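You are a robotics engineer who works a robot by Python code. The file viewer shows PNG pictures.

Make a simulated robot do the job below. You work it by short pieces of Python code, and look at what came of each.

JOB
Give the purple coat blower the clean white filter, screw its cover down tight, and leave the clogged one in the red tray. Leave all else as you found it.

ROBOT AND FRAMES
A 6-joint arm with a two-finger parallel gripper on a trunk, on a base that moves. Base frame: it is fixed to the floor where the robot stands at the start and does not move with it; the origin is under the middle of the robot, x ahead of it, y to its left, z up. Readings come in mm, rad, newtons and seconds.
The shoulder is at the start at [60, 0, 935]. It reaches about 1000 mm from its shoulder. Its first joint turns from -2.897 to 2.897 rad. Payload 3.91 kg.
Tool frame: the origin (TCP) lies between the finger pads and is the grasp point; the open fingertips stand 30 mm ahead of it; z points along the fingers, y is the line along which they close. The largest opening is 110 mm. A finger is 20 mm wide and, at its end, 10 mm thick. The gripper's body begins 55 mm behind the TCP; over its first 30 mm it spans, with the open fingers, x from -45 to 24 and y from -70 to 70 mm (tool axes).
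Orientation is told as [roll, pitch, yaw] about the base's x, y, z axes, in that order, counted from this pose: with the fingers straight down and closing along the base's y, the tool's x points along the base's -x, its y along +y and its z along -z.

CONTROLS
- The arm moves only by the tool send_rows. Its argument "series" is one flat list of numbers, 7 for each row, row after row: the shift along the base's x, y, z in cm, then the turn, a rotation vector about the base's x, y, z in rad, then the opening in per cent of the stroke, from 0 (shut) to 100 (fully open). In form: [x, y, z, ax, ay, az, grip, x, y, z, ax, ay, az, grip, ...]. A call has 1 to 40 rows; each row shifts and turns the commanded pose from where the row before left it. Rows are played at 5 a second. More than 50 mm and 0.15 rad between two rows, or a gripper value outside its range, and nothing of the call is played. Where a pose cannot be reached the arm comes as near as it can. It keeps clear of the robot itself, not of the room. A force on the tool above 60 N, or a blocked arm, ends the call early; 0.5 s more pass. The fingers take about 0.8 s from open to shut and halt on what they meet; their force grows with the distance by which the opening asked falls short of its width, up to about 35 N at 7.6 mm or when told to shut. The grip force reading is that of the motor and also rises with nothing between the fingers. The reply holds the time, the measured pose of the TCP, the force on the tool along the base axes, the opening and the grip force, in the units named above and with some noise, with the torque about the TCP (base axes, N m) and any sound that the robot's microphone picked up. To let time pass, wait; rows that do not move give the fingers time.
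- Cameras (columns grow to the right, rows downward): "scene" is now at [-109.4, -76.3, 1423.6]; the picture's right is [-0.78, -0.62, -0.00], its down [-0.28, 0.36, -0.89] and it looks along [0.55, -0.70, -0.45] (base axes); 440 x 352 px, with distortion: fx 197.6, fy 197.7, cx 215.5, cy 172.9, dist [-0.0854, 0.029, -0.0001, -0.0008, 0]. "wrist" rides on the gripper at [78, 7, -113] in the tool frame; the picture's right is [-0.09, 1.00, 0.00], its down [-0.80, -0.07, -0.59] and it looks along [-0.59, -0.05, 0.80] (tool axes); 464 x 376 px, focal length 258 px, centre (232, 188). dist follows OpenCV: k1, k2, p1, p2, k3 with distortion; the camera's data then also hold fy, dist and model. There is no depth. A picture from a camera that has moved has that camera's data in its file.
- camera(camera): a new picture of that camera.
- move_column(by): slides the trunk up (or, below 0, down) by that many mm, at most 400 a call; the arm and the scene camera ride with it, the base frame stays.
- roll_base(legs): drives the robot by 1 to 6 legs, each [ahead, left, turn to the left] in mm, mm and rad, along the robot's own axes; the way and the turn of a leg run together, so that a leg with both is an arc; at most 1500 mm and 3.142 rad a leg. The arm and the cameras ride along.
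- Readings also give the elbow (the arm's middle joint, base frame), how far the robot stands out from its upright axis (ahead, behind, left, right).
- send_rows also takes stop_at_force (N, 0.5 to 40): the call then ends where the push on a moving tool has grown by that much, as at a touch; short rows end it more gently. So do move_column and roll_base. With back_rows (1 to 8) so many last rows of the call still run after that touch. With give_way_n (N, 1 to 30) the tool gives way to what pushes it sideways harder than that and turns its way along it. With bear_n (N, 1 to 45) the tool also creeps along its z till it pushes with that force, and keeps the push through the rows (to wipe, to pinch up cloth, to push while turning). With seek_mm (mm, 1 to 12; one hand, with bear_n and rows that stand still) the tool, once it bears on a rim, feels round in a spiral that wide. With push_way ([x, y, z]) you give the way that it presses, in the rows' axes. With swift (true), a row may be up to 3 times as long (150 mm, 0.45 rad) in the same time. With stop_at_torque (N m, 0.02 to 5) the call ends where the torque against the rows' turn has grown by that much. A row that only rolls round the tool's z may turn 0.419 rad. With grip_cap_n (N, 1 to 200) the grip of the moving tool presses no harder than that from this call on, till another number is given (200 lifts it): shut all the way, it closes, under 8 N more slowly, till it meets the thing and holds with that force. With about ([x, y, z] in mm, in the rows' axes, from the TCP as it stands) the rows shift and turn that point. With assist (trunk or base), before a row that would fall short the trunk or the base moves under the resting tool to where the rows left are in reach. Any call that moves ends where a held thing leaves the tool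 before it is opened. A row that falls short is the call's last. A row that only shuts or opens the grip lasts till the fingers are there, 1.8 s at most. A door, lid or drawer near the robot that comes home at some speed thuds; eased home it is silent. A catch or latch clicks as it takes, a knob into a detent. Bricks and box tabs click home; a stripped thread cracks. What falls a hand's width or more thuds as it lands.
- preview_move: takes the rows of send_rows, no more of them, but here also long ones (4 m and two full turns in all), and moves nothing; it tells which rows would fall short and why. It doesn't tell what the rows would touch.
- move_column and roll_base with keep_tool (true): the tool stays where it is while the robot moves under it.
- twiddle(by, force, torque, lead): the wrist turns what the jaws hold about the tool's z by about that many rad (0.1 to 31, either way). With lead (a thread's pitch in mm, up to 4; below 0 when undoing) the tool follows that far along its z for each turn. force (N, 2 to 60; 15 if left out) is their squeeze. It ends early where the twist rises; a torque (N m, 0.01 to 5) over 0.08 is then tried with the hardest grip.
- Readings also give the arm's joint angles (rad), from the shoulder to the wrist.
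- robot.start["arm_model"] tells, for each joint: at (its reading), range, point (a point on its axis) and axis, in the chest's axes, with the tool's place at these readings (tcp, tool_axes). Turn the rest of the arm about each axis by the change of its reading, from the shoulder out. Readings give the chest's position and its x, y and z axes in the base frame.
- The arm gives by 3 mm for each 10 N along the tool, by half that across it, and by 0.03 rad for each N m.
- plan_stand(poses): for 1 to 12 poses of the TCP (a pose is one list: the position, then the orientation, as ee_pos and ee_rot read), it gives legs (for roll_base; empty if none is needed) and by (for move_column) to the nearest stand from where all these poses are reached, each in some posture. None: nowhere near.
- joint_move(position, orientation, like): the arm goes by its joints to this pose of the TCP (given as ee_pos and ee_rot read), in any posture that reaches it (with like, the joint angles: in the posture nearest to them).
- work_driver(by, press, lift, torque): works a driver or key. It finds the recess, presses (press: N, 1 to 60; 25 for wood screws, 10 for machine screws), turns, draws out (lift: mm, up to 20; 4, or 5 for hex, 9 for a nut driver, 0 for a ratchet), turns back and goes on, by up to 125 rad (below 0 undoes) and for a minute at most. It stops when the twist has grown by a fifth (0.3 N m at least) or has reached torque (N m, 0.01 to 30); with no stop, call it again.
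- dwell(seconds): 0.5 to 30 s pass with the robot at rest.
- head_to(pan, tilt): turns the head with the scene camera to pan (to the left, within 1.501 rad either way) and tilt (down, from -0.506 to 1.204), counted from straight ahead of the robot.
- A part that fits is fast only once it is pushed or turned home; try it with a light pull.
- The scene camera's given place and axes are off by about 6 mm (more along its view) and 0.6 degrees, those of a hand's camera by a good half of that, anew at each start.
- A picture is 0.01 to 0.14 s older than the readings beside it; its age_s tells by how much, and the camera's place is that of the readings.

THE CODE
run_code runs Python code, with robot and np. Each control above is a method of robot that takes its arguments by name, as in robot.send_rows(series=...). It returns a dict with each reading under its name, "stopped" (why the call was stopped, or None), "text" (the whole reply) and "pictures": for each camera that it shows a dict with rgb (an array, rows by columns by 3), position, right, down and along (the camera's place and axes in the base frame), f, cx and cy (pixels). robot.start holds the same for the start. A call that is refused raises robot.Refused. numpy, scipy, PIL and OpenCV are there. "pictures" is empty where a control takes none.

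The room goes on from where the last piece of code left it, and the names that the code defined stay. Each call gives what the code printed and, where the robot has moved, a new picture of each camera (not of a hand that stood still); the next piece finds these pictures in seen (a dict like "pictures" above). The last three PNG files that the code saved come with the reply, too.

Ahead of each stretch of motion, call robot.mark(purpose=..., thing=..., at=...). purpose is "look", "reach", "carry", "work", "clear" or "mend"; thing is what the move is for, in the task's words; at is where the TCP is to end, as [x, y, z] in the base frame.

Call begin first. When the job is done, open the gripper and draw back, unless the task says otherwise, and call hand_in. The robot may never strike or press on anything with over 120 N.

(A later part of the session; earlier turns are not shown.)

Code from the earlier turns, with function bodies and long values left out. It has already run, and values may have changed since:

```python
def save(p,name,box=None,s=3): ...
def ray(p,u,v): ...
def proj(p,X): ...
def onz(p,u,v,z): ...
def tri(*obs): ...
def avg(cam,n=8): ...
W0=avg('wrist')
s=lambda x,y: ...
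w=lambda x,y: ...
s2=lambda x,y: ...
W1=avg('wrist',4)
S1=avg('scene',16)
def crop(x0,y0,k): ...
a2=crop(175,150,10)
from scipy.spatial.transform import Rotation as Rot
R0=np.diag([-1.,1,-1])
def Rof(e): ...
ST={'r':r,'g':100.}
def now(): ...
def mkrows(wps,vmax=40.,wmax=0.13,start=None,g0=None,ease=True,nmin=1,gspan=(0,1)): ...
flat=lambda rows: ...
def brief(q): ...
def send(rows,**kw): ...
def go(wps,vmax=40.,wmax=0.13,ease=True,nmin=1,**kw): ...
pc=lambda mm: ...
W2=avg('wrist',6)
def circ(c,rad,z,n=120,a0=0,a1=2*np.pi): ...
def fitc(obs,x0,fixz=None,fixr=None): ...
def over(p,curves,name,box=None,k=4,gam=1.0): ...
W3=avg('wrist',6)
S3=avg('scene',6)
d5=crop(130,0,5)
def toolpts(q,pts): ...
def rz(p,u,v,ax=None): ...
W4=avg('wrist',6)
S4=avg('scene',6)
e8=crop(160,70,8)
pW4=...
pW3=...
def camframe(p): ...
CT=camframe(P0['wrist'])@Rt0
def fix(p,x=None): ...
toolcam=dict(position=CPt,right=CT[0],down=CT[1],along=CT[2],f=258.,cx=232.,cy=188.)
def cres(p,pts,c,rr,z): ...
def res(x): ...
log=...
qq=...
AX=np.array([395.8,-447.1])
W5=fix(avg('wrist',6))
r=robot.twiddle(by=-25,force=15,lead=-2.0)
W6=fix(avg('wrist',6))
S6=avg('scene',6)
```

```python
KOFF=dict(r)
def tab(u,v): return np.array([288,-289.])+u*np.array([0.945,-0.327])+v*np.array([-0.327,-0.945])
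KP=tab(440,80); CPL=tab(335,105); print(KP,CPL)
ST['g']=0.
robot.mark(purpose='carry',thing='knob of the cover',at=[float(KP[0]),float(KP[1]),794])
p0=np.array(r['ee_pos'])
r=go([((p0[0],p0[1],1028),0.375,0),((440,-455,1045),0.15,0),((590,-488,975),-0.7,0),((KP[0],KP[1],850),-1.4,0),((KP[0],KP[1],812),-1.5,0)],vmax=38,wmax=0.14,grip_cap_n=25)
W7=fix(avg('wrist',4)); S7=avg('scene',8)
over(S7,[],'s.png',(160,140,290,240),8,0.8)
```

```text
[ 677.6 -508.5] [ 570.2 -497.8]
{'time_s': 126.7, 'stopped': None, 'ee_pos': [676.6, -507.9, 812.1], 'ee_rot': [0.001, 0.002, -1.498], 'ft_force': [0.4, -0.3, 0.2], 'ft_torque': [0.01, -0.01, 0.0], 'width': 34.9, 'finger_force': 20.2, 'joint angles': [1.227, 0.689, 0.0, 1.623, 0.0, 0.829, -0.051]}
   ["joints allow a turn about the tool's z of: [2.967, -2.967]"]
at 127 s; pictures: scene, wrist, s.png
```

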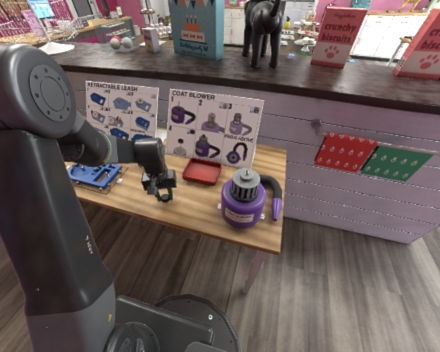

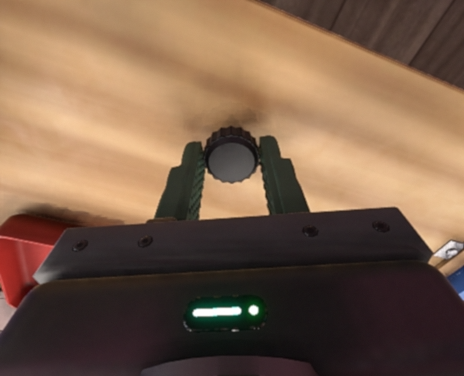

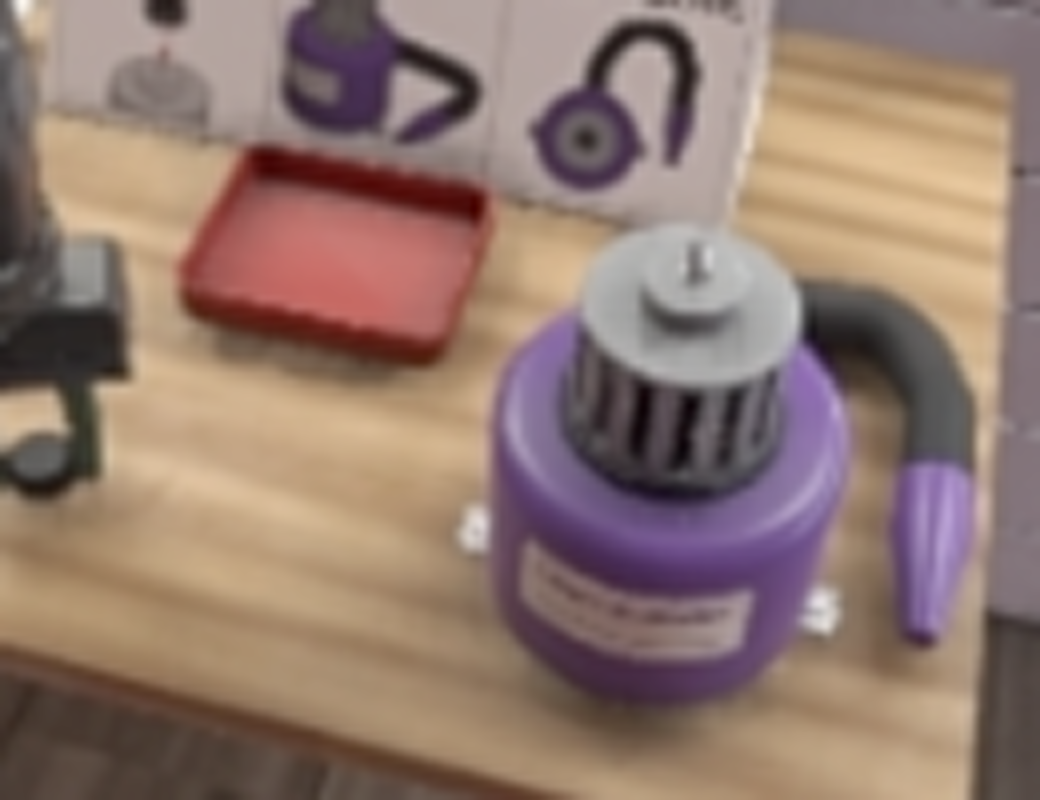

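```python
def down(mm,step=3.,g=None,**kw):
    n=int(np.ceil(abs(mm)/step)); g=ST['g'] if g is None else g
    return send([[0,0,-mm/n/10,0,0,0,g]]*n,**kw)
r=down(30,3,stop_at_force=3)
```

```text
{'time_s': 128.6, 'stopped': "stopped in row 7: the force on the tool changed by as much as was asked; the commanded pose now lies on the row's line, as far along as the tool got", 'ee_pos': [677.0, -509.2, 797.8], 'ee_rot': [0.001, 0.002, -1.498], 'ft_force': [0.4, 0.8, -0.8], 'ft_torque': [-0.04, -0.01, 0.01], 'width': 34.9, 'finger_force': 20.6, 'joint angles': [1.225, 0.719, 0.0, 1.628, 0.0, 0.794, -0.051]}
   ["joints allow a turn about the tool's z of: [2.967, -2.967]", "stopped in row 7: the force on the tool changed by as much as was asked; the commanded pose now lies on the row's line, as far along as the tool got"]
at 129 s; pictures: scene, wrist
```

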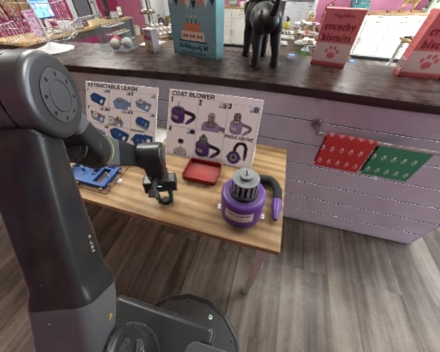

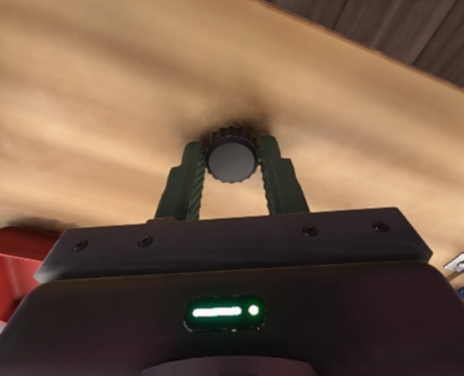

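```python
KSET=dict(r); KW=fix(avg('wrist',4))
robot.mark(purpose='clear',thing='knob of the cover',at=[677,-509,830])
r=send([[0,0,0,0,0,0,pc(50)]])
robot.mark(purpose='reach',thing='cover',at=[395.6,-447.8,952])
p0=np.array(r['ee_pos'])
r=go([((p0[0],p0[1],835),-1.5,pc(56)),((600,-490,950),-1.65,pc(85)),((470,-462,1028),-1.85,pc(104)),((398,-448.2,1022),-1.9,pc(104)),((395.6,-447.8,990),-1.9,pc(104)),((395.6,-447.8,952),-1.9,pc(104))],vmax=38)
W8=fix(avg('wrist',6)); S8=avg('scene',6)
over(W8,[circ(AX,41.4,948.4),circ(AX,19.5,963.5),circ(AX,4,963.5,30),circ(AX,4,975,30)],'w.png',(130,70,330,230),6,0.7)
over(S8,[],'s.png',(140,130,285,230),7,0.8)
```

```text
{'time_s': 129.4, 'stopped': None, 'ee_pos': [678.2, -507.6, 797.7], 'ee_rot': [0.001, 0.004, -1.498], 'ft_force': [-0.4, 0.4, -0.2], 'ft_torque': [0.03, -0.01, -0.01], 'width': 49.9, 'finger_force': 0.0, 'joint angles': [1.223, 0.721, 0.0, 1.63, 0.0, 0.792, -0.049]}
   ['mean force: [-0.01, 0.37, 0.36]', "joints allow a turn about the tool's z of: [2.967, -2.967]"]
{'time_s': 133.6, 'stopped': None, 'ee_pos': [394.2, -447.7, 952.0], 'ee_rot': [-0.005, 0.0, -1.9], 'ft_force': [-0.4, 0.0, 0.8], 'ft_torque': [-0.02, 0.0, 0.02], 'width': 104.0, 'finger_force': 0.0, 'joint angles': [1.812, 0.592, 0.0, 1.304, -0.005, 1.241, -0.232]}
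   ["joints allow a turn about the tool's z of: [3.142, -2.618]"]
at 134 s; pictures: scene, wrist, w.png, s.png
```

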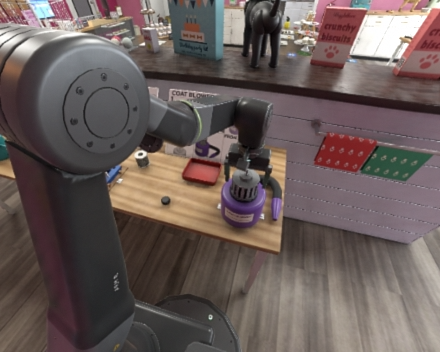

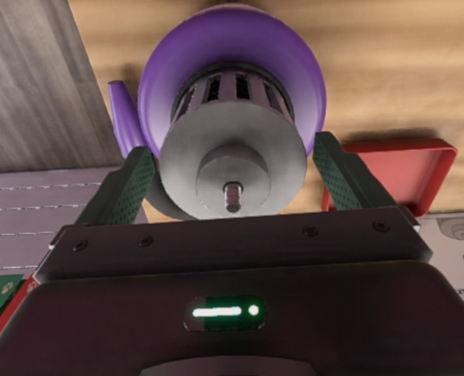

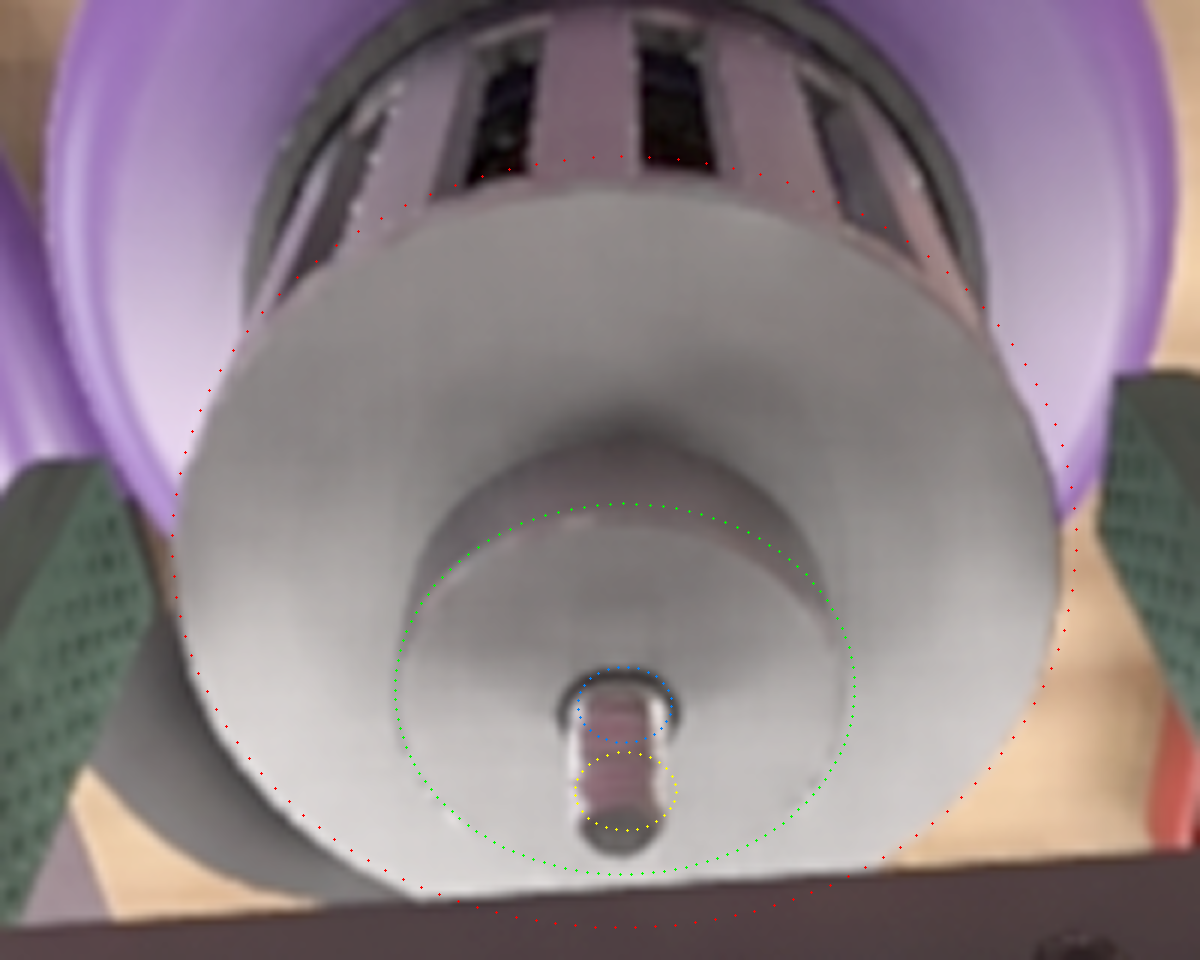

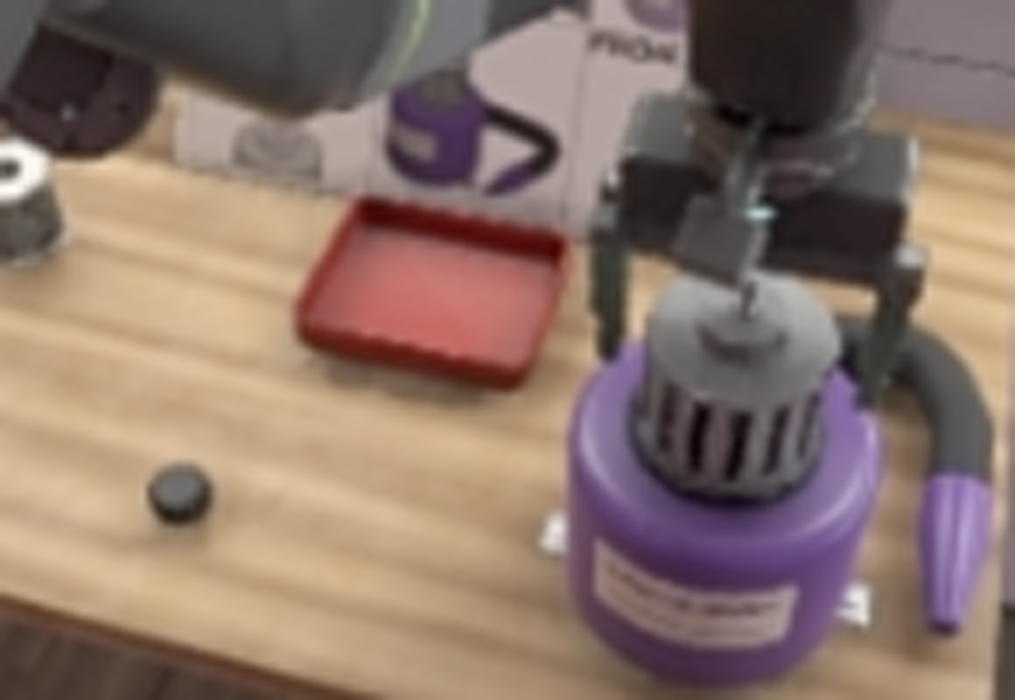

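```python
# use the mean given mounting (from all pictures) for the tool-frame camera
TC=fix(toolcam)
h6=crop(130,70,6)
pts=[h6(*q) for q in [(176,540),(200,400),(270,295),(400,225),(530,185),(620,177),(740,190),(870,240),(975,330),(1040,450),(1060,560),(1040,690),(960,810),(890,865),(200,700),(300,830),(400,895)]]
print(fitc([(TC,pts)],[0,0,41,3],fixr=41.4))
print(fitc([(TC,pts)],[0,0,41,3],fixr=41.0))
print(fitc([(TC,pts)],[0,0,41,3],fixz=3.5))
print('hole',onz(TC,*h6(620,715),-11.5),'stud top',[onz(TC,*h6(620,830),z) for z in(-24,-27,-30)])
print('knob in hand',fitc([(TC,[e8(*q) for q in [(388,740),(415,650),(480,598),(570,582),(660,602),(730,660),(757,740),(730,825),(425,835)]])],[0,0,14,14],fixr=13.82))
print('cover W6',fitc([(TC,[e8(*q) for q in [(110,430),(135,280),(220,160),(380,50),(570,10),(760,45),(900,140),(990,280),(1015,430),(990,570),(160,600)]])],[0,0,41,60],fixr=41.4))
print('cover W5',fitc([(TC,[e8(*q) for q in [(97,480),(115,330),(200,190),(380,65),(570,30),(760,70),(900,160),(1000,310),(1035,470),(260,810),(380,872),(740,872),(900,780)]])],[0,0,41,52],fixr=41.4))
print('cover W4',fitc([(TC,pW4)],[0,0,41,52],fixr=41.4))
print('cover W3',fitc([(TC,pW3)],[0,0,41,78],fixr=41.4))
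```

```text
(array([ 1.4,  0.8, 41.2,  3.7]), np.float64(0.8345622737688))
(array([ 2.1,  0.8, 41. ,  2.5]), np.float64(0.8345622742092575))
(array([ 1.5,  0.8, 41.3,  3. ]), np.float64(0.8345622759159478))
hole [  2.    1.1 -11.5] stud top [array([ -0.1,   0.8, -24. ]), array([  2.5,   1. , -27. ]), array([  5.1,   1.2, -30. ])]
knob in hand (array([ 1. ,  0.1, 14. , 15.7]), np.float64(0.2585722326810458))
cover W6 (array([ 1.6, -0.2, 45.5, 62. ]), np.float64(0.5423369595511154))
cover W5 (array([ 1.9, -0.3, 41. , 52.2]), np.float64(0.31650356303259974))
cover W4 (array([  1.4,  -0.6, 107.2,  51.5]), np.float64(0.36402003334810984))
cover W3 (array([-0. , -0.9, 42.5, 78.4]), np.float64(0.4199675217177463))
at 134 s; pictures: none, as the robot has not moved
```

```python
robot.mark(purpose='reach',thing='cover',at=[395,-447.8,952])
r=send([[0,0,0,0,0,0,0]],grip_cap_n=20)
CG=dict(r); W9=fix(avg('wrist',6))
over(W9,[],'w0.png',(130,70,330,230),6,0.7)
robot.mark(purpose='carry',thing='cover',at=[395,-447.8,1072])
if 76<r['width']<90 and np.linalg.norm(r['ft_force'])<12:
    rows=[[0,0,z,0,0,0,0] for z in (0.3,0.6,1.0,1.5,2,2,2,1.6,1.0)]
    r=send(rows)
    W10=fix(avg('wrist',6)); S10=avg('scene',6)
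    over(W10,[],'w.png',(130,0,330,230),5,0.7)
    over(S10,[],'s.png',(205,110,285,230),9,0.8)
```

```text
{'time_s': 135.3, 'stopped': None, 'ee_pos': [394.7, -448.4, 951.5], 'ee_rot': [0.003, -0.005, -1.899], 'ft_force': [0.9, -0.4, 0.0], 'ft_torque': [-0.02, 0.04, -0.01], 'width': 83.2, 'finger_force': 20.7, 'joint angles': [1.815, 0.59, 0.0, 1.304, 0.003, 1.243, -0.237]}
   ['mean force: [0.18, -0.17, -0.08]', "joints allow a turn about the tool's z of: [3.142, -2.618]"]
{'time_s': 137.6, 'stopped': None, 'ee_pos': [393.6, -448.9, 1070.1], 'ee_rot': [0.003, -0.004, -1.899], 'ft_force': [0.1, 0.3, -0.6], 'ft_torque': [-0.01, 0.03, -0.01], 'width': 83.2, 'finger_force': 20.7, 'joint angles': [1.815, 0.51, 0.0, 1.082, 0.003, 1.546, -0.237]}
   ["joints allow a turn about the tool's z of: [3.142, -2.618]"]
at 138 s; pictures: scene, wrist, w0.png, w.png, s.png
```

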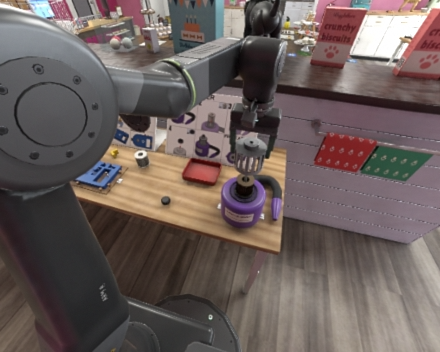

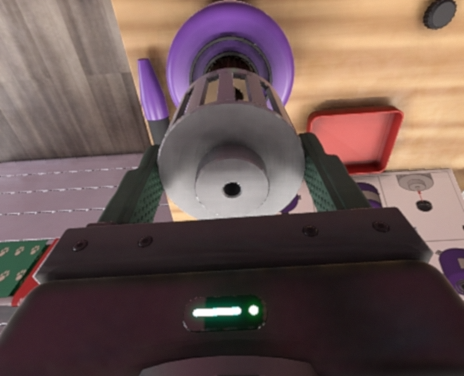

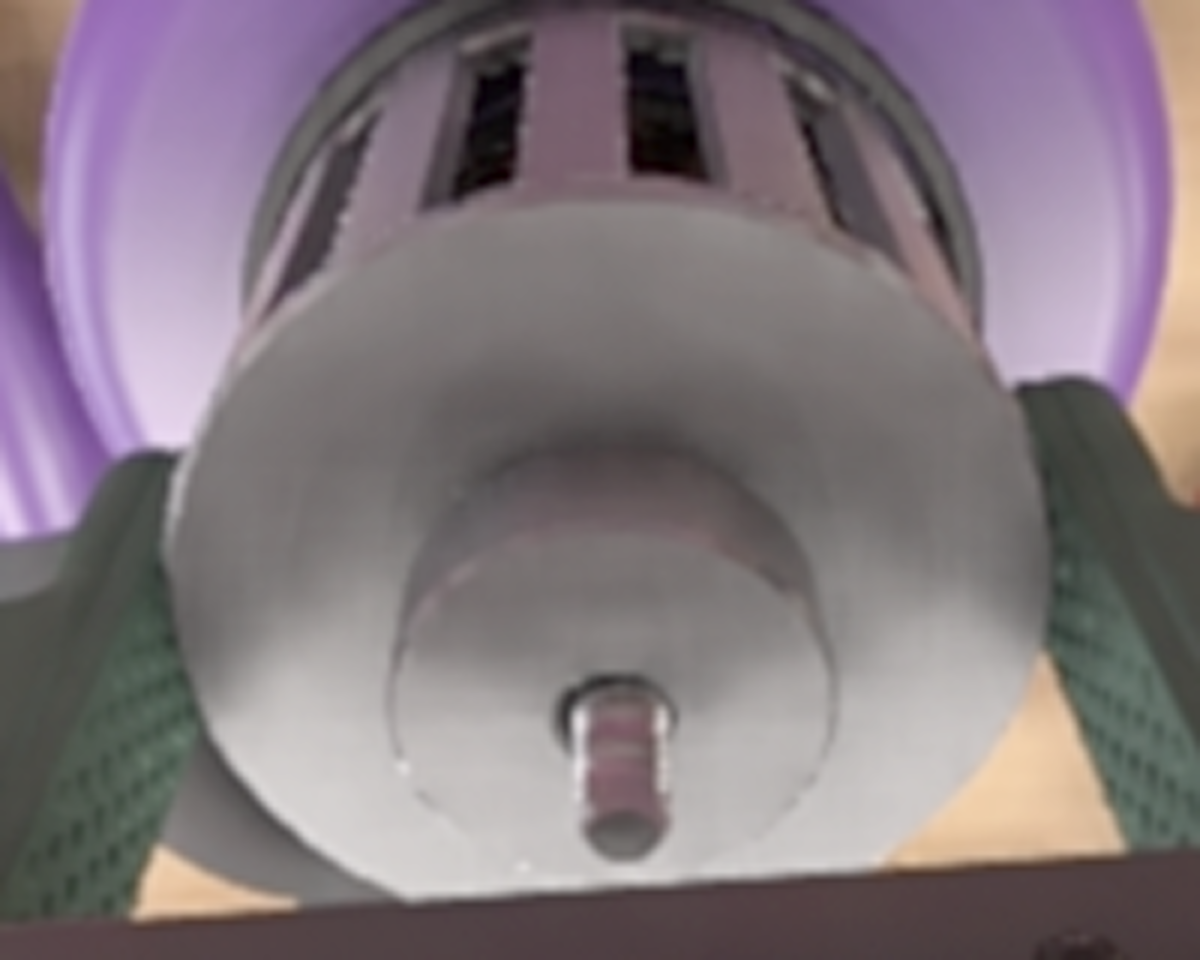

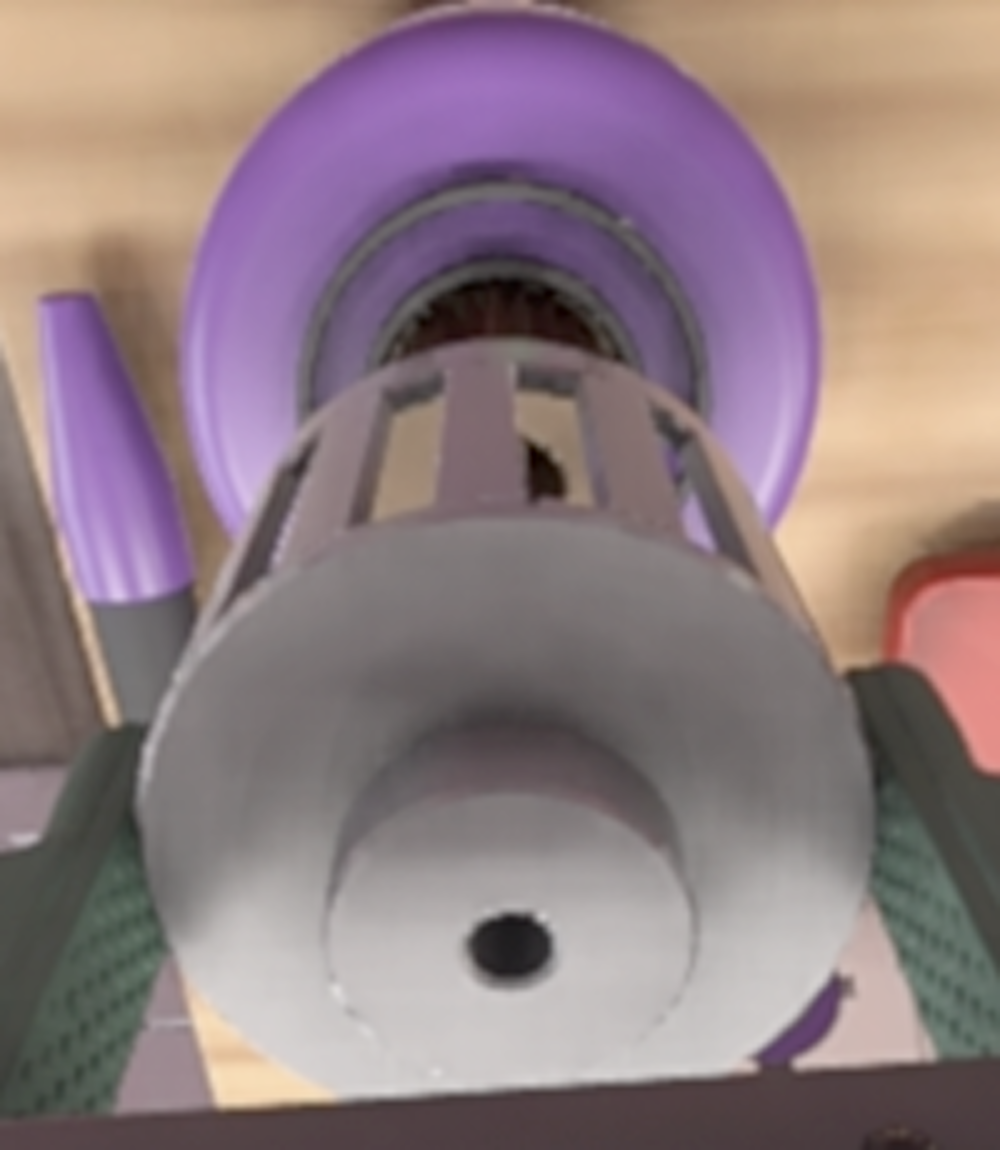

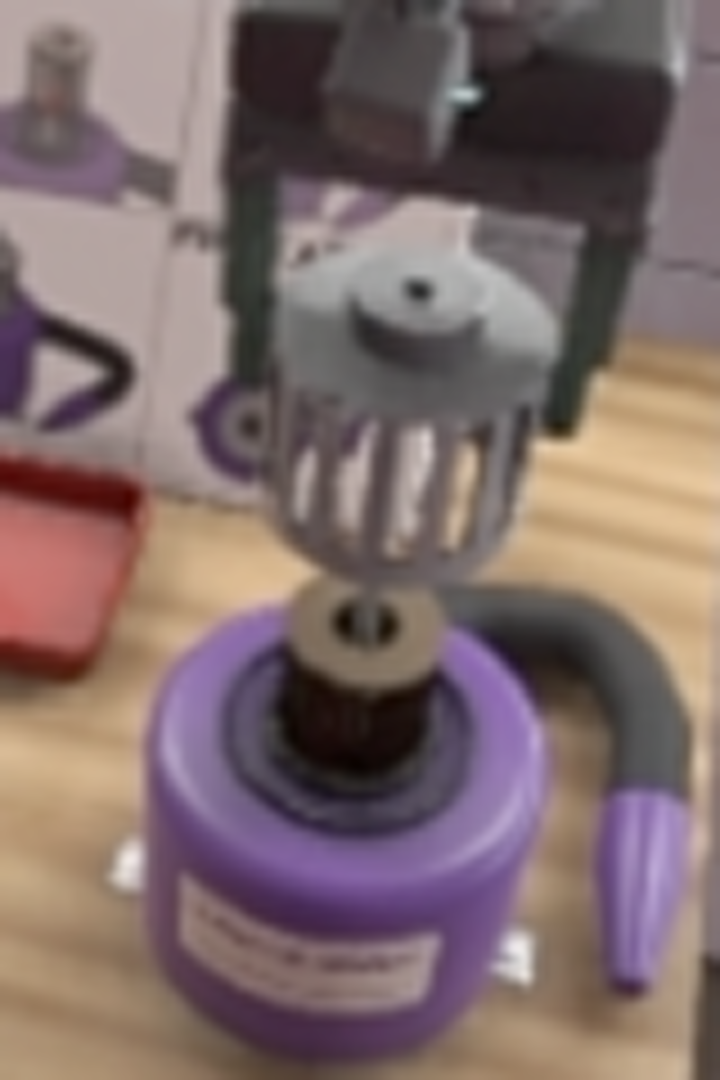

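```python
for z in (60,65,70,75): print(z,onz(TC,*d5(500,338),z))
robot.mark(purpose='carry',thing='cover',at=[float(CPL[0]),float(CPL[1]),833])
r=go([((470,-470,1066),-1.9,0),((555,-494,985),-1.9,0),((CPL[0],CPL[1],900),-1.9,0),((CPL[0],CPL[1],846),-1.9,0)],vmax=36)
r=down(27,3,stop_at_force=3)
CSET=dict(r); W11=fix(avg('wrist',4)); S11=avg('scene',8)
over(S11,[],'s.png',(140,130,285,230),7,0.8)
```

```text
60 [45.   3.4 60. ]
65 [44.   3.3 65. ]
70 [43.   3.2 70. ]
75 [42.   3.1 75. ]
{'time_s': 140.4, 'stopped': None, 'ee_pos': [574.0, -497.4, 848.8], 'ee_rot': [-0.006, 0.0, -1.9], 'ft_force': [0.3, -0.7, -0.2], 'ft_torque': [-0.03, -0.02, 0.01], 'width': 83.2, 'finger_force': 20.6, 'joint angles': [1.445, 0.648, 0.0, 1.562, -0.007, 0.93, 0.138]}
   ["joints allow a turn about the tool's z of: [2.793, -3.142]"]
{'time_s': 142.3, 'stopped': "stopped in row 7: the force on the tool changed by as much as was asked; the commanded pose now lies on the row's line, as far along as the tool got", 'ee_pos': [572.5, -496.1, 831.8], 'ee_rot': [-0.006, 0.0, -1.9], 'ft_force': [-0.4, -0.2, -0.3], 'ft_torque': [0.04, 0.01, 0.0], 'width': 83.2, 'finger_force': 20.9, 'joint angles': [1.445, 0.674, 0.0, 1.574, -0.007, 0.892, 0.138]}
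   ["joints allow a turn about the tool's z of: [2.793, -3.142]", "stopped in row 7: the force on the tool changed by as much as was asked; the commanded pose now lies on the row's line, as far along as the tool got"]
at 142 s; pictures: scene, wrist, s.png
```

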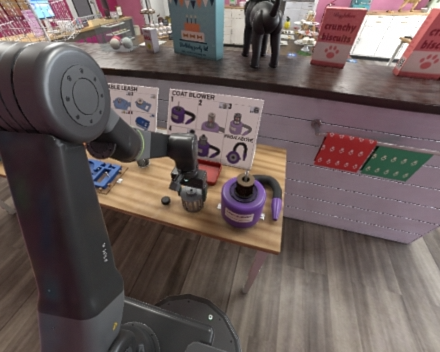

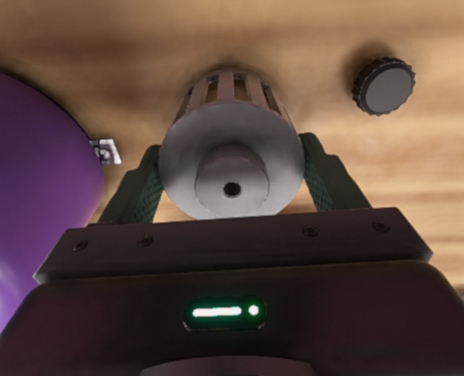

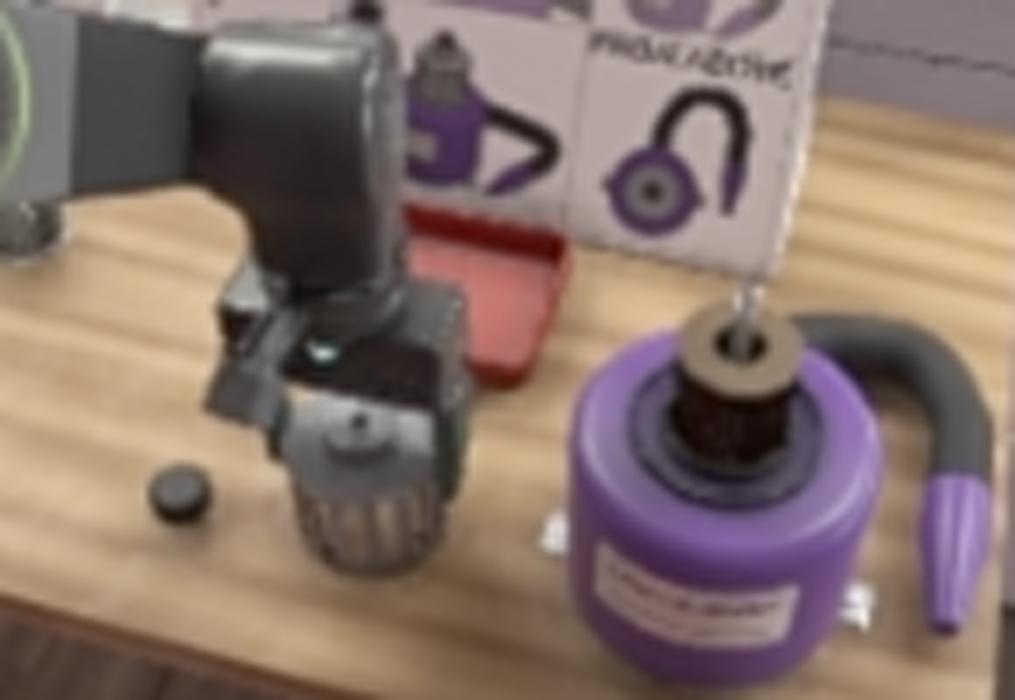

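```python
robot.mark(purpose='clear',thing='cover',at=[572,-497,885])
r=send([[0,0,0,0,0,0,pc(100)]])
p0=np.array(r['ee_pos'])
robot.mark(purpose='reach',thing='clogged filter',at=[395.4,-447.8,946])
r=go([((p0[0],p0[1],885),-1.9,pc(100)),((545,-490,965),-1.9,pc(92)),((465,-466,1026),-1.9,pc(80)),((398,-448.4,1022),-1.9,pc(78)),((395.4,-447.8,990),-1.9,pc(78)),((395.4,-447.8,946),-1.9,pc(78))],vmax=38)
W12=fix(avg('wrist',6)); S12=avg('scene',6)
over(W12,[circ(AX,28,941),circ(AX,4,979,30),circ(AX,46.7,886)],'w.png',(130,40,330,230),6,0.6)
```

```text
{'time_s': 143.1, 'stopped': None, 'ee_pos': [572.4, -496.5, 831.7], 'ee_rot': [-0.006, 0.0, -1.9], 'ft_force': [-0.4, 0.5, -0.7], 'ft_torque': [-0.01, 0.0, -0.01], 'width': 99.7, 'finger_force': 0.0, 'joint angles': [1.445, 0.675, 0.0, 1.573, -0.007, 0.894, 0.138]}
   ['mean force: [0.18, -0.14, 0.34]', "joints allow a turn about the tool's z of: [2.793, -3.142]"]
{'time_s': 145.9, 'stopped': None, 'ee_pos': [394.0, -448.9, 945.6], 'ee_rot': [-0.001, 0.005, -1.899], 'ft_force': [-0.2, -0.3, 0.4], 'ft_torque': [0.0, -0.04, -0.03], 'width': 78.1, 'finger_force': 0.0, 'joint angles': [1.815, 0.604, 0.0, 1.3, -0.002, 1.241, -0.237]}
   ["joints allow a turn about the tool's z of: [3.142, -2.618]"]
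at 146 s; pictures: scene, wrist, w.png
```

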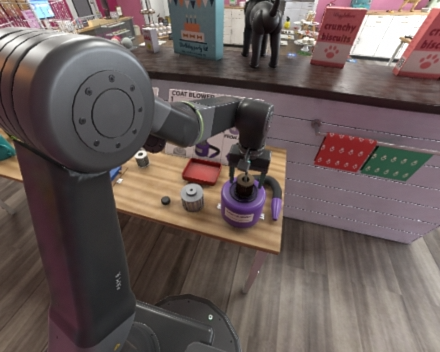

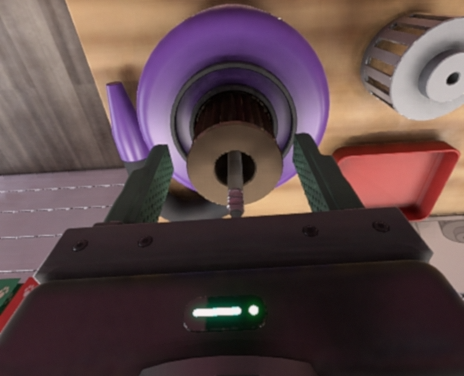

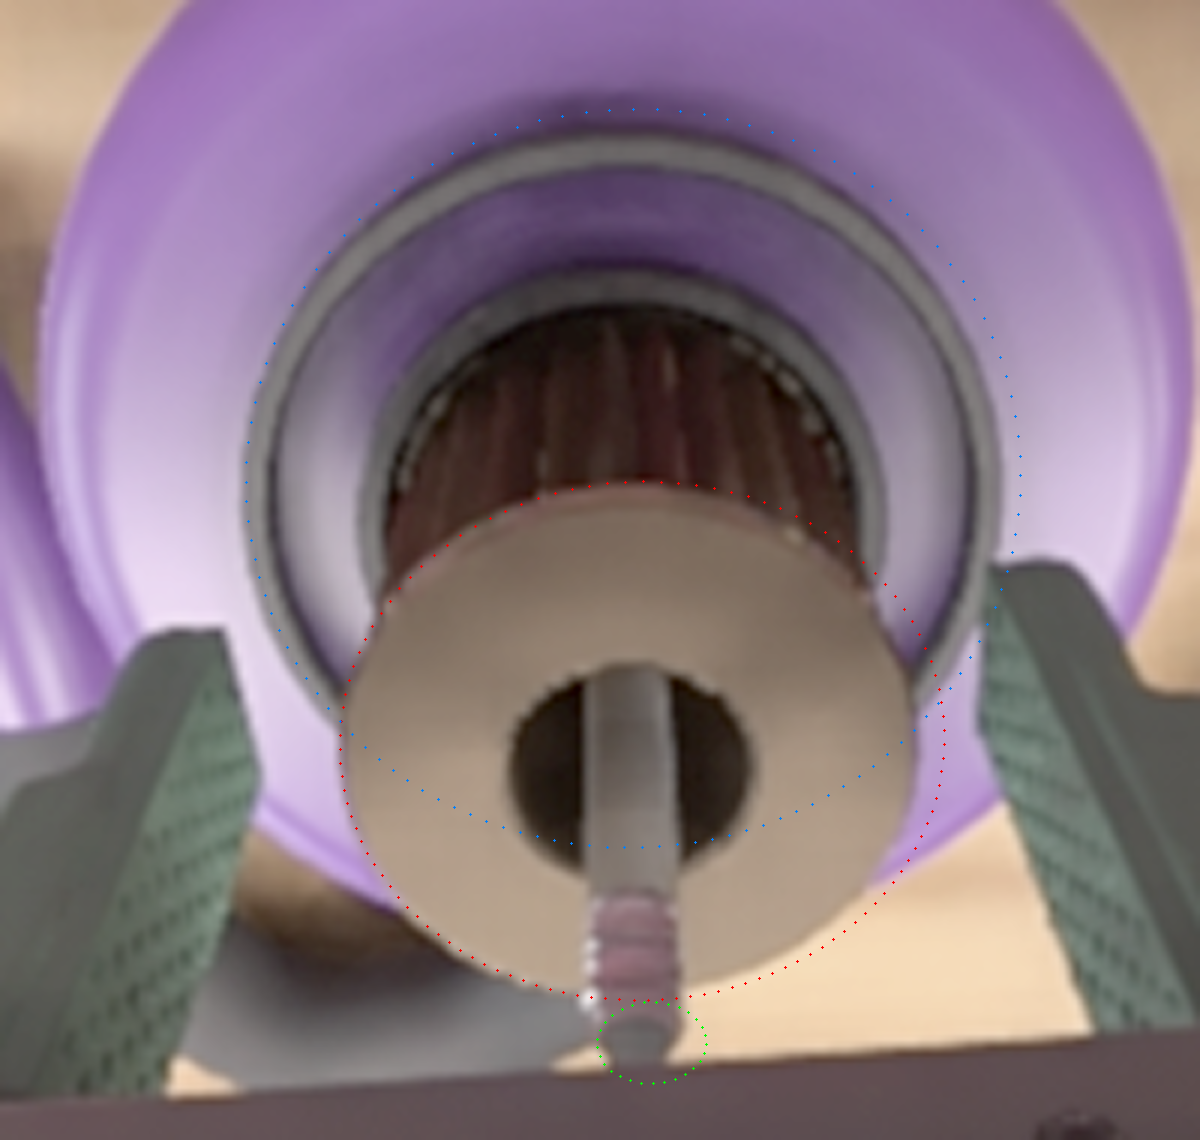

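```python
i6=crop(130,40,6)
fp=[i6(*q) for q in [(340,760),(355,660),(400,580),(500,515),(630,484),(740,505),(830,560),(895,650),(916,740),(895,850),(820,935),(720,985),(520,985),(420,925),(360,840)]]
ro=[i6(*q) for q in [(243,500),(265,360),(340,240),(470,155),(620,127),(780,160),(900,245),(975,360),(1001,490),(270,640),(320,712)]]
ri=[i6(*q) for q in [(358,520),(380,410),(440,330),(530,280),(620,265),(720,282),(810,335),(868,420),(887,510)]]
hp=[i6(*q) for q in [(508,765),(525,712),(570,675),(630,660),(690,675),(738,715),(753,765),(735,820),(530,825)]]
for z in (2,5,8): print('top',z,fitc([(TC,fp)],[0,0,27,z],fixz=z),fitc([(TC,hp)],[0,0,11,z],fixz=z)[0])
for z in (55,58,61,64): print('ring',z,fitc([(TC,ro)],[0,0,46,z],fixz=z),fitc([(TC,ri)],[0,0,31,z],fixz=z)[0])
```

```text
top 2 (array([ 5.8,  2.3, 26.6,  2. ]), np.float64(0.7753751389576101)) [ 5.9  2.5 11.1  2. ]
top 5 (array([ 3.9,  2.1, 27.3,  5. ]), np.float64(0.7753751388808565)) [ 4.1  2.4 11.4  5. ]
top 8 (array([ 2. ,  2. , 27.9,  8. ]), np.float64(0.7753751393155511)) [ 2.2  2.3 11.7  8. ]
ring 55 (array([ 4.9,  1.9, 44.7, 55. ]), np.float64(0.2954755369643964)) [ 5.   2.2 31.3 55. ]
ring 58 (array([ 3.6,  1.8, 45.5, 58. ]), np.float64(0.29547553714201596)) [ 3.7  2.1 31.8 58. ]
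ring 61 (array([ 2.3,  1.7, 46.2, 61. ]), np.float64(0.29547553718582464)) [ 2.4  2.  32.4 61. ]
ring 64 (array([ 1. ,  1.6, 47. , 64. ]), np.float64(0.29547553695894135)) [ 1.1  1.9 32.9 64. ]
at 146 s; pictures: none, as the robot has not moved
```

```python
r=send([[0.24,0.12,0,0,0,0,pc(66)],[0,0,0,0,0,0,0]],grip_cap_n=14)
FG=dict(r); W13=fix(avg('wrist',6))
over(W13,[],'w0.png',(130,40,330,230),6,0.6)
robot.mark(purpose='carry',thing='clogged filter',at=[396,-447.6,1062])
if 48<r['width']<62 and np.linalg.norm(r['ft_force'])<12:
    rows=[[0,0,z,0,0,0,0] for z in (0.3,0.6,1.0,1.5,2,2,2,1.4,0.8)]
    r=send(rows)
    W14=fix(avg('wrist',6)); S14=avg('scene',6)
    over(W14,[],'w.png',(130,0,330,230),5,0.7)
    over(S14,[],'s.png',(175,110,285,230),9,0.8)
```

```text
{'time_s': 147.8, 'stopped': None, 'ee_pos': [396.6, -447.0, 945.9], 'ee_rot': [-0.001, 0.003, -1.897], 'ft_force': [-1.0, -0.7, 2.6], 'ft_torque': [-0.03, 0.07, 0.03], 'width': 55.1, 'finger_force': 13.3, 'joint angles': [1.812, 0.597, 0.0, 1.311, 0.0, 1.234, -0.236]}
   ["joints allow a turn about the tool's z of: [3.142, -2.618]"]
{'time_s': 150.1, 'stopped': None, 'ee_pos': [396.3, -447.8, 1063.2], 'ee_rot': [0.001, 0.005, -1.897], 'ft_force': [0.2, 0.9, 0.1], 'ft_torque': [-0.01, 0.01, 0.01], 'width': 55.1, 'finger_force': 13.1, 'joint angles': [1.81, 0.506, 0.0, 1.108, 0.0, 1.529, -0.236]}
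   ["joints allow a turn about the tool's z of: [3.142, -2.618]"]
at 150 s; pictures: scene, wrist, w0.png, w.png, s.png
```

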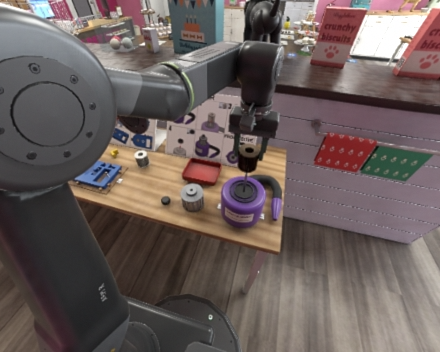

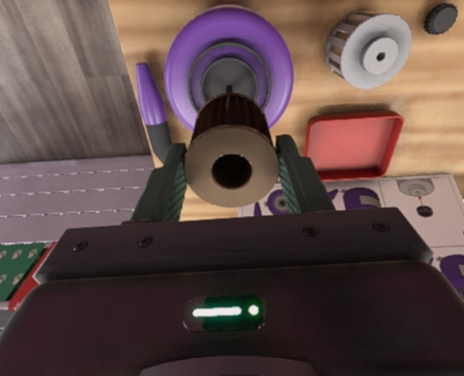

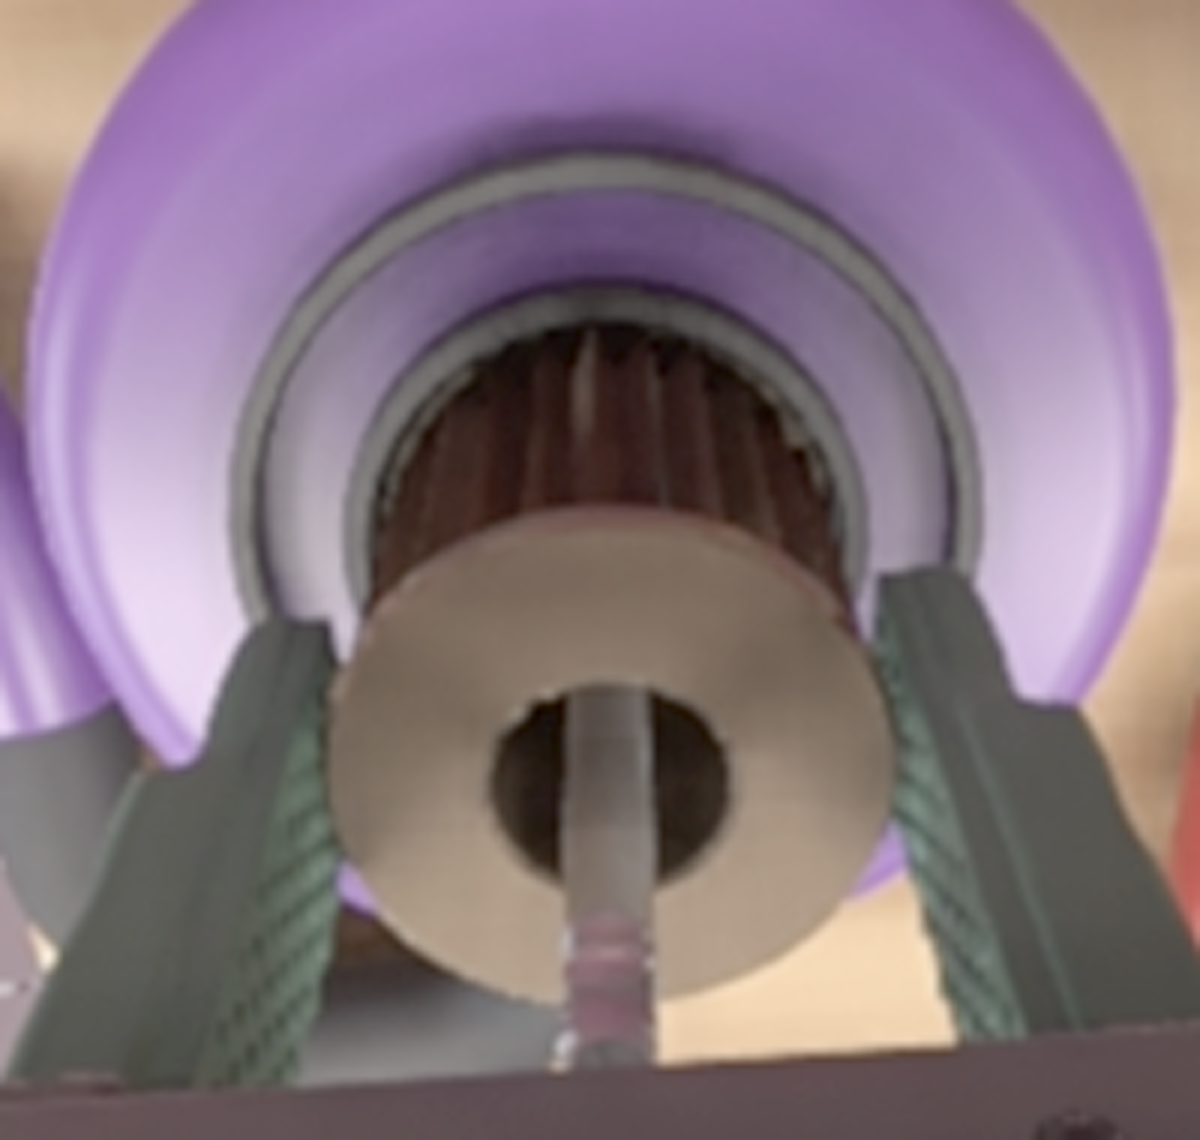

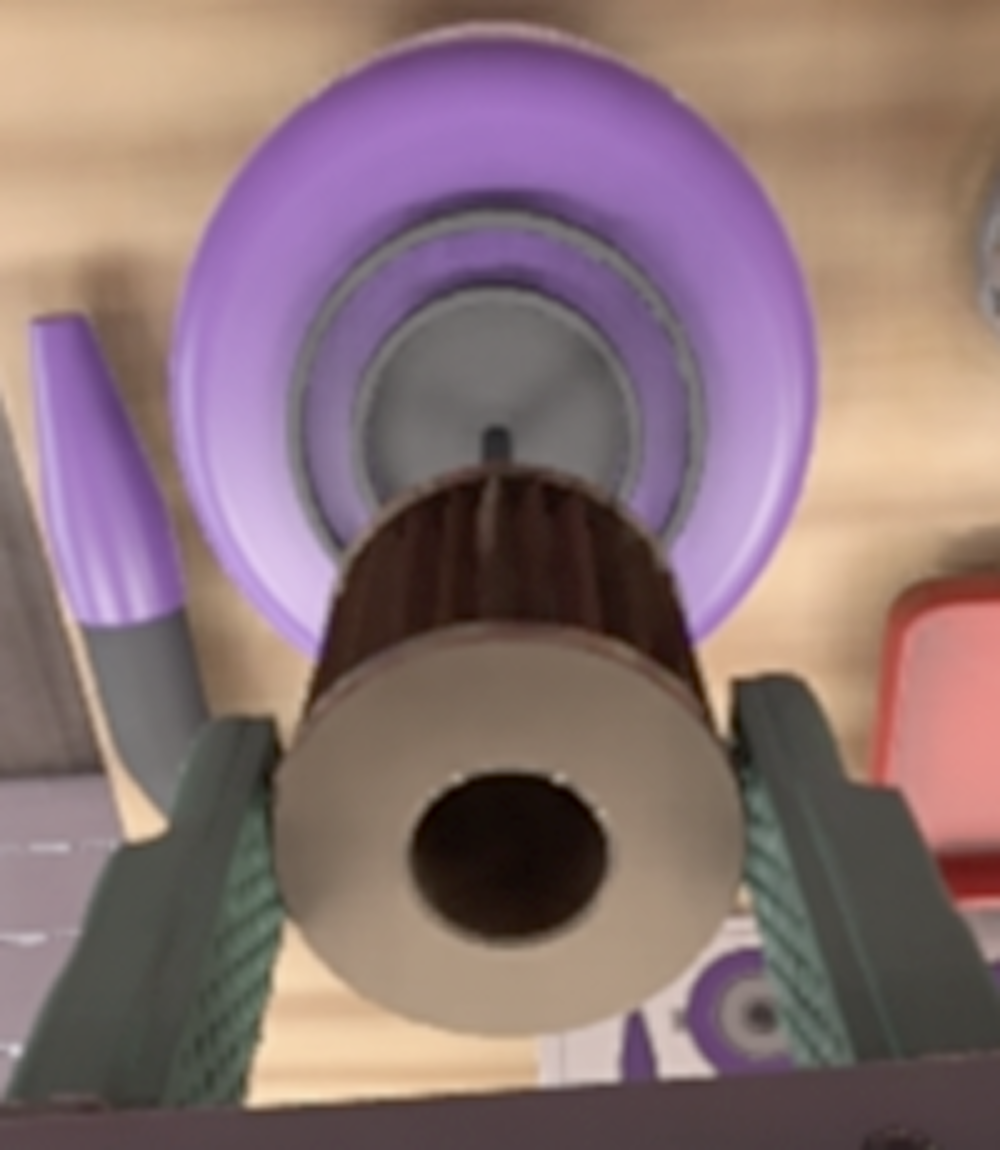

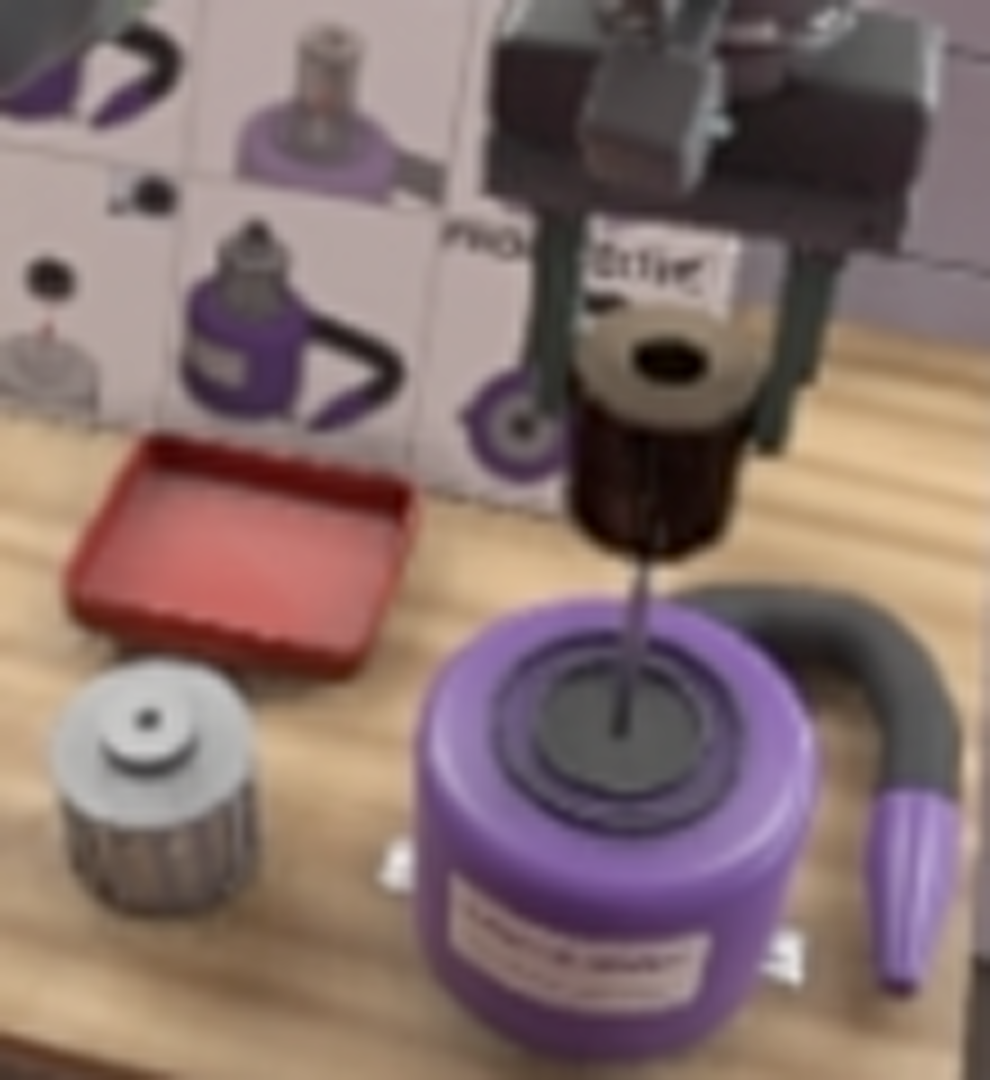

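```python
W10f=W10
cs=[onz(W14,*q,793) for q in [(307,117),(404,110),(385,175),(304,179)]]
print(np.array(cs)); TR=np.mean(cs,0); print('tray',TR)
print([onz(S1,*a2(*uv),793) for uv in [(75,250),(405,330),(162,88),(465,140)]])
print('card bottom',onz(W14,238,208,763),onz(W14,453,173,763))
over(W14,[circ(TR,28,793),circ(TR,28,766)],'w.png',(280,80,440,200),6,0.8)
```

```text
[[ 478.1 -557.3  793. ]
 [ 617.2 -606.7  793. ]
 [ 580.8 -721.3  793. ]
 [ 444.4 -670.2  793. ]]
tray [ 530.1 -638.9  793. ]
[array([ 621.5, -629.7,  793. ]), array([ 485. , -578.1,  793. ]), array([ 588.6, -730.4,  793. ]), array([ 452.9, -688.8,  793. ])]
card bottom [ 297.6 -709.4  763. ] [ 714.  -797.2  763. ]
at 150 s; pictures: w.png
```

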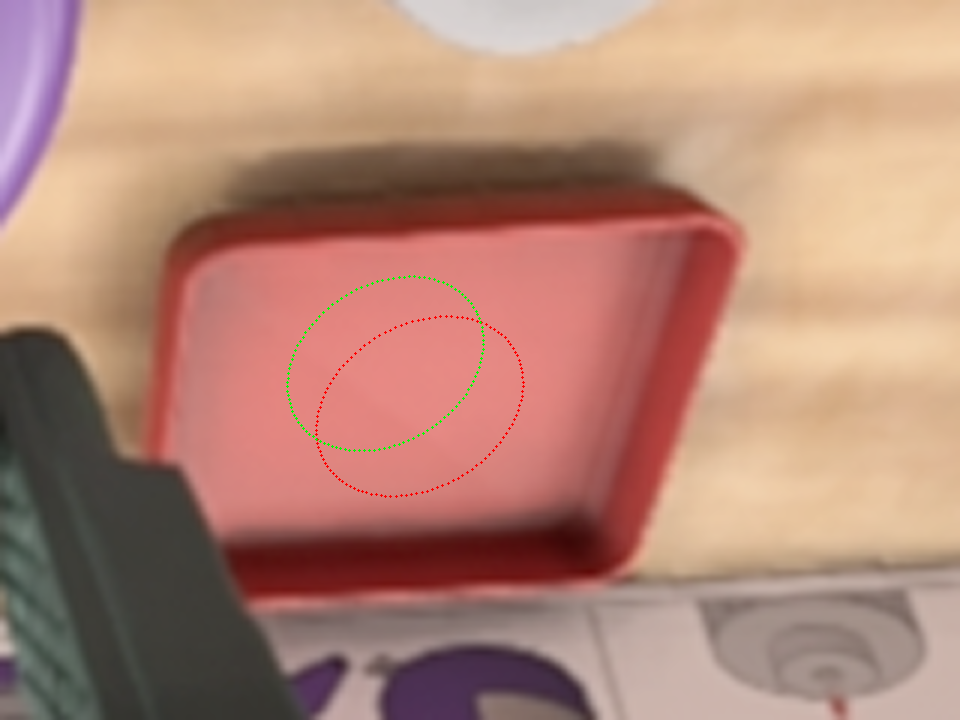

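```python
robot.mark(purpose='carry',thing='clogged filter',at=[532,-643,830])
r=go([((440,-510,1058),-1.9,0),((510,-612,975),-1.9,0),((532,-643,895),-1.9,0),((532,-643,843),-1.9,0)],vmax=38)
r=down(27,3,stop_at_force=2.5)
W15=fix(avg('wrist',4)); S15=avg('scene',6)
over(S15,[],'s.png',(125,120,285,230),7,0.8)
```

```text
{'time_s': 152.9, 'stopped': None, 'ee_pos': [534.2, -643.0, 841.0], 'ee_rot': [0.003, -0.002, -1.898], 'ft_force': [0.3, -0.4, -0.2], 'ft_torque': [0.03, 0.03, -0.01], 'width': 55.1, 'finger_force': 13.0, 'joint angles': [1.463, 0.932, 0.0, 1.026, 0.002, 1.176, 0.113]}
   ["joints allow a turn about the tool's z of: [2.793, -3.142]"]
{'time_s': 154.6, 'stopped': "stopped in row 6: the force on the tool changed by as much as was asked; the commanded pose now lies on the row's line, as far along as the tool got", 'ee_pos': [533.4, -641.8, 831.4], 'ee_rot': [0.003, -0.002, -1.898], 'ft_force': [0.2, -0.1, -1.0], 'ft_torque': [-0.01, 0.02, -0.05], 'width': 55.1, 'finger_force': 12.4, 'joint angles': [1.464, 0.946, 0.0, 1.037, 0.002, 1.154, 0.112]}
   ["joints allow a turn about the tool's z of: [2.793, -3.142]", "stopped in row 6: the force on the tool changed by as much as was asked; the commanded pose now lies on the row's line, as far along as the tool got"]
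at 155 s; pictures: scene, wrist, s.png
```

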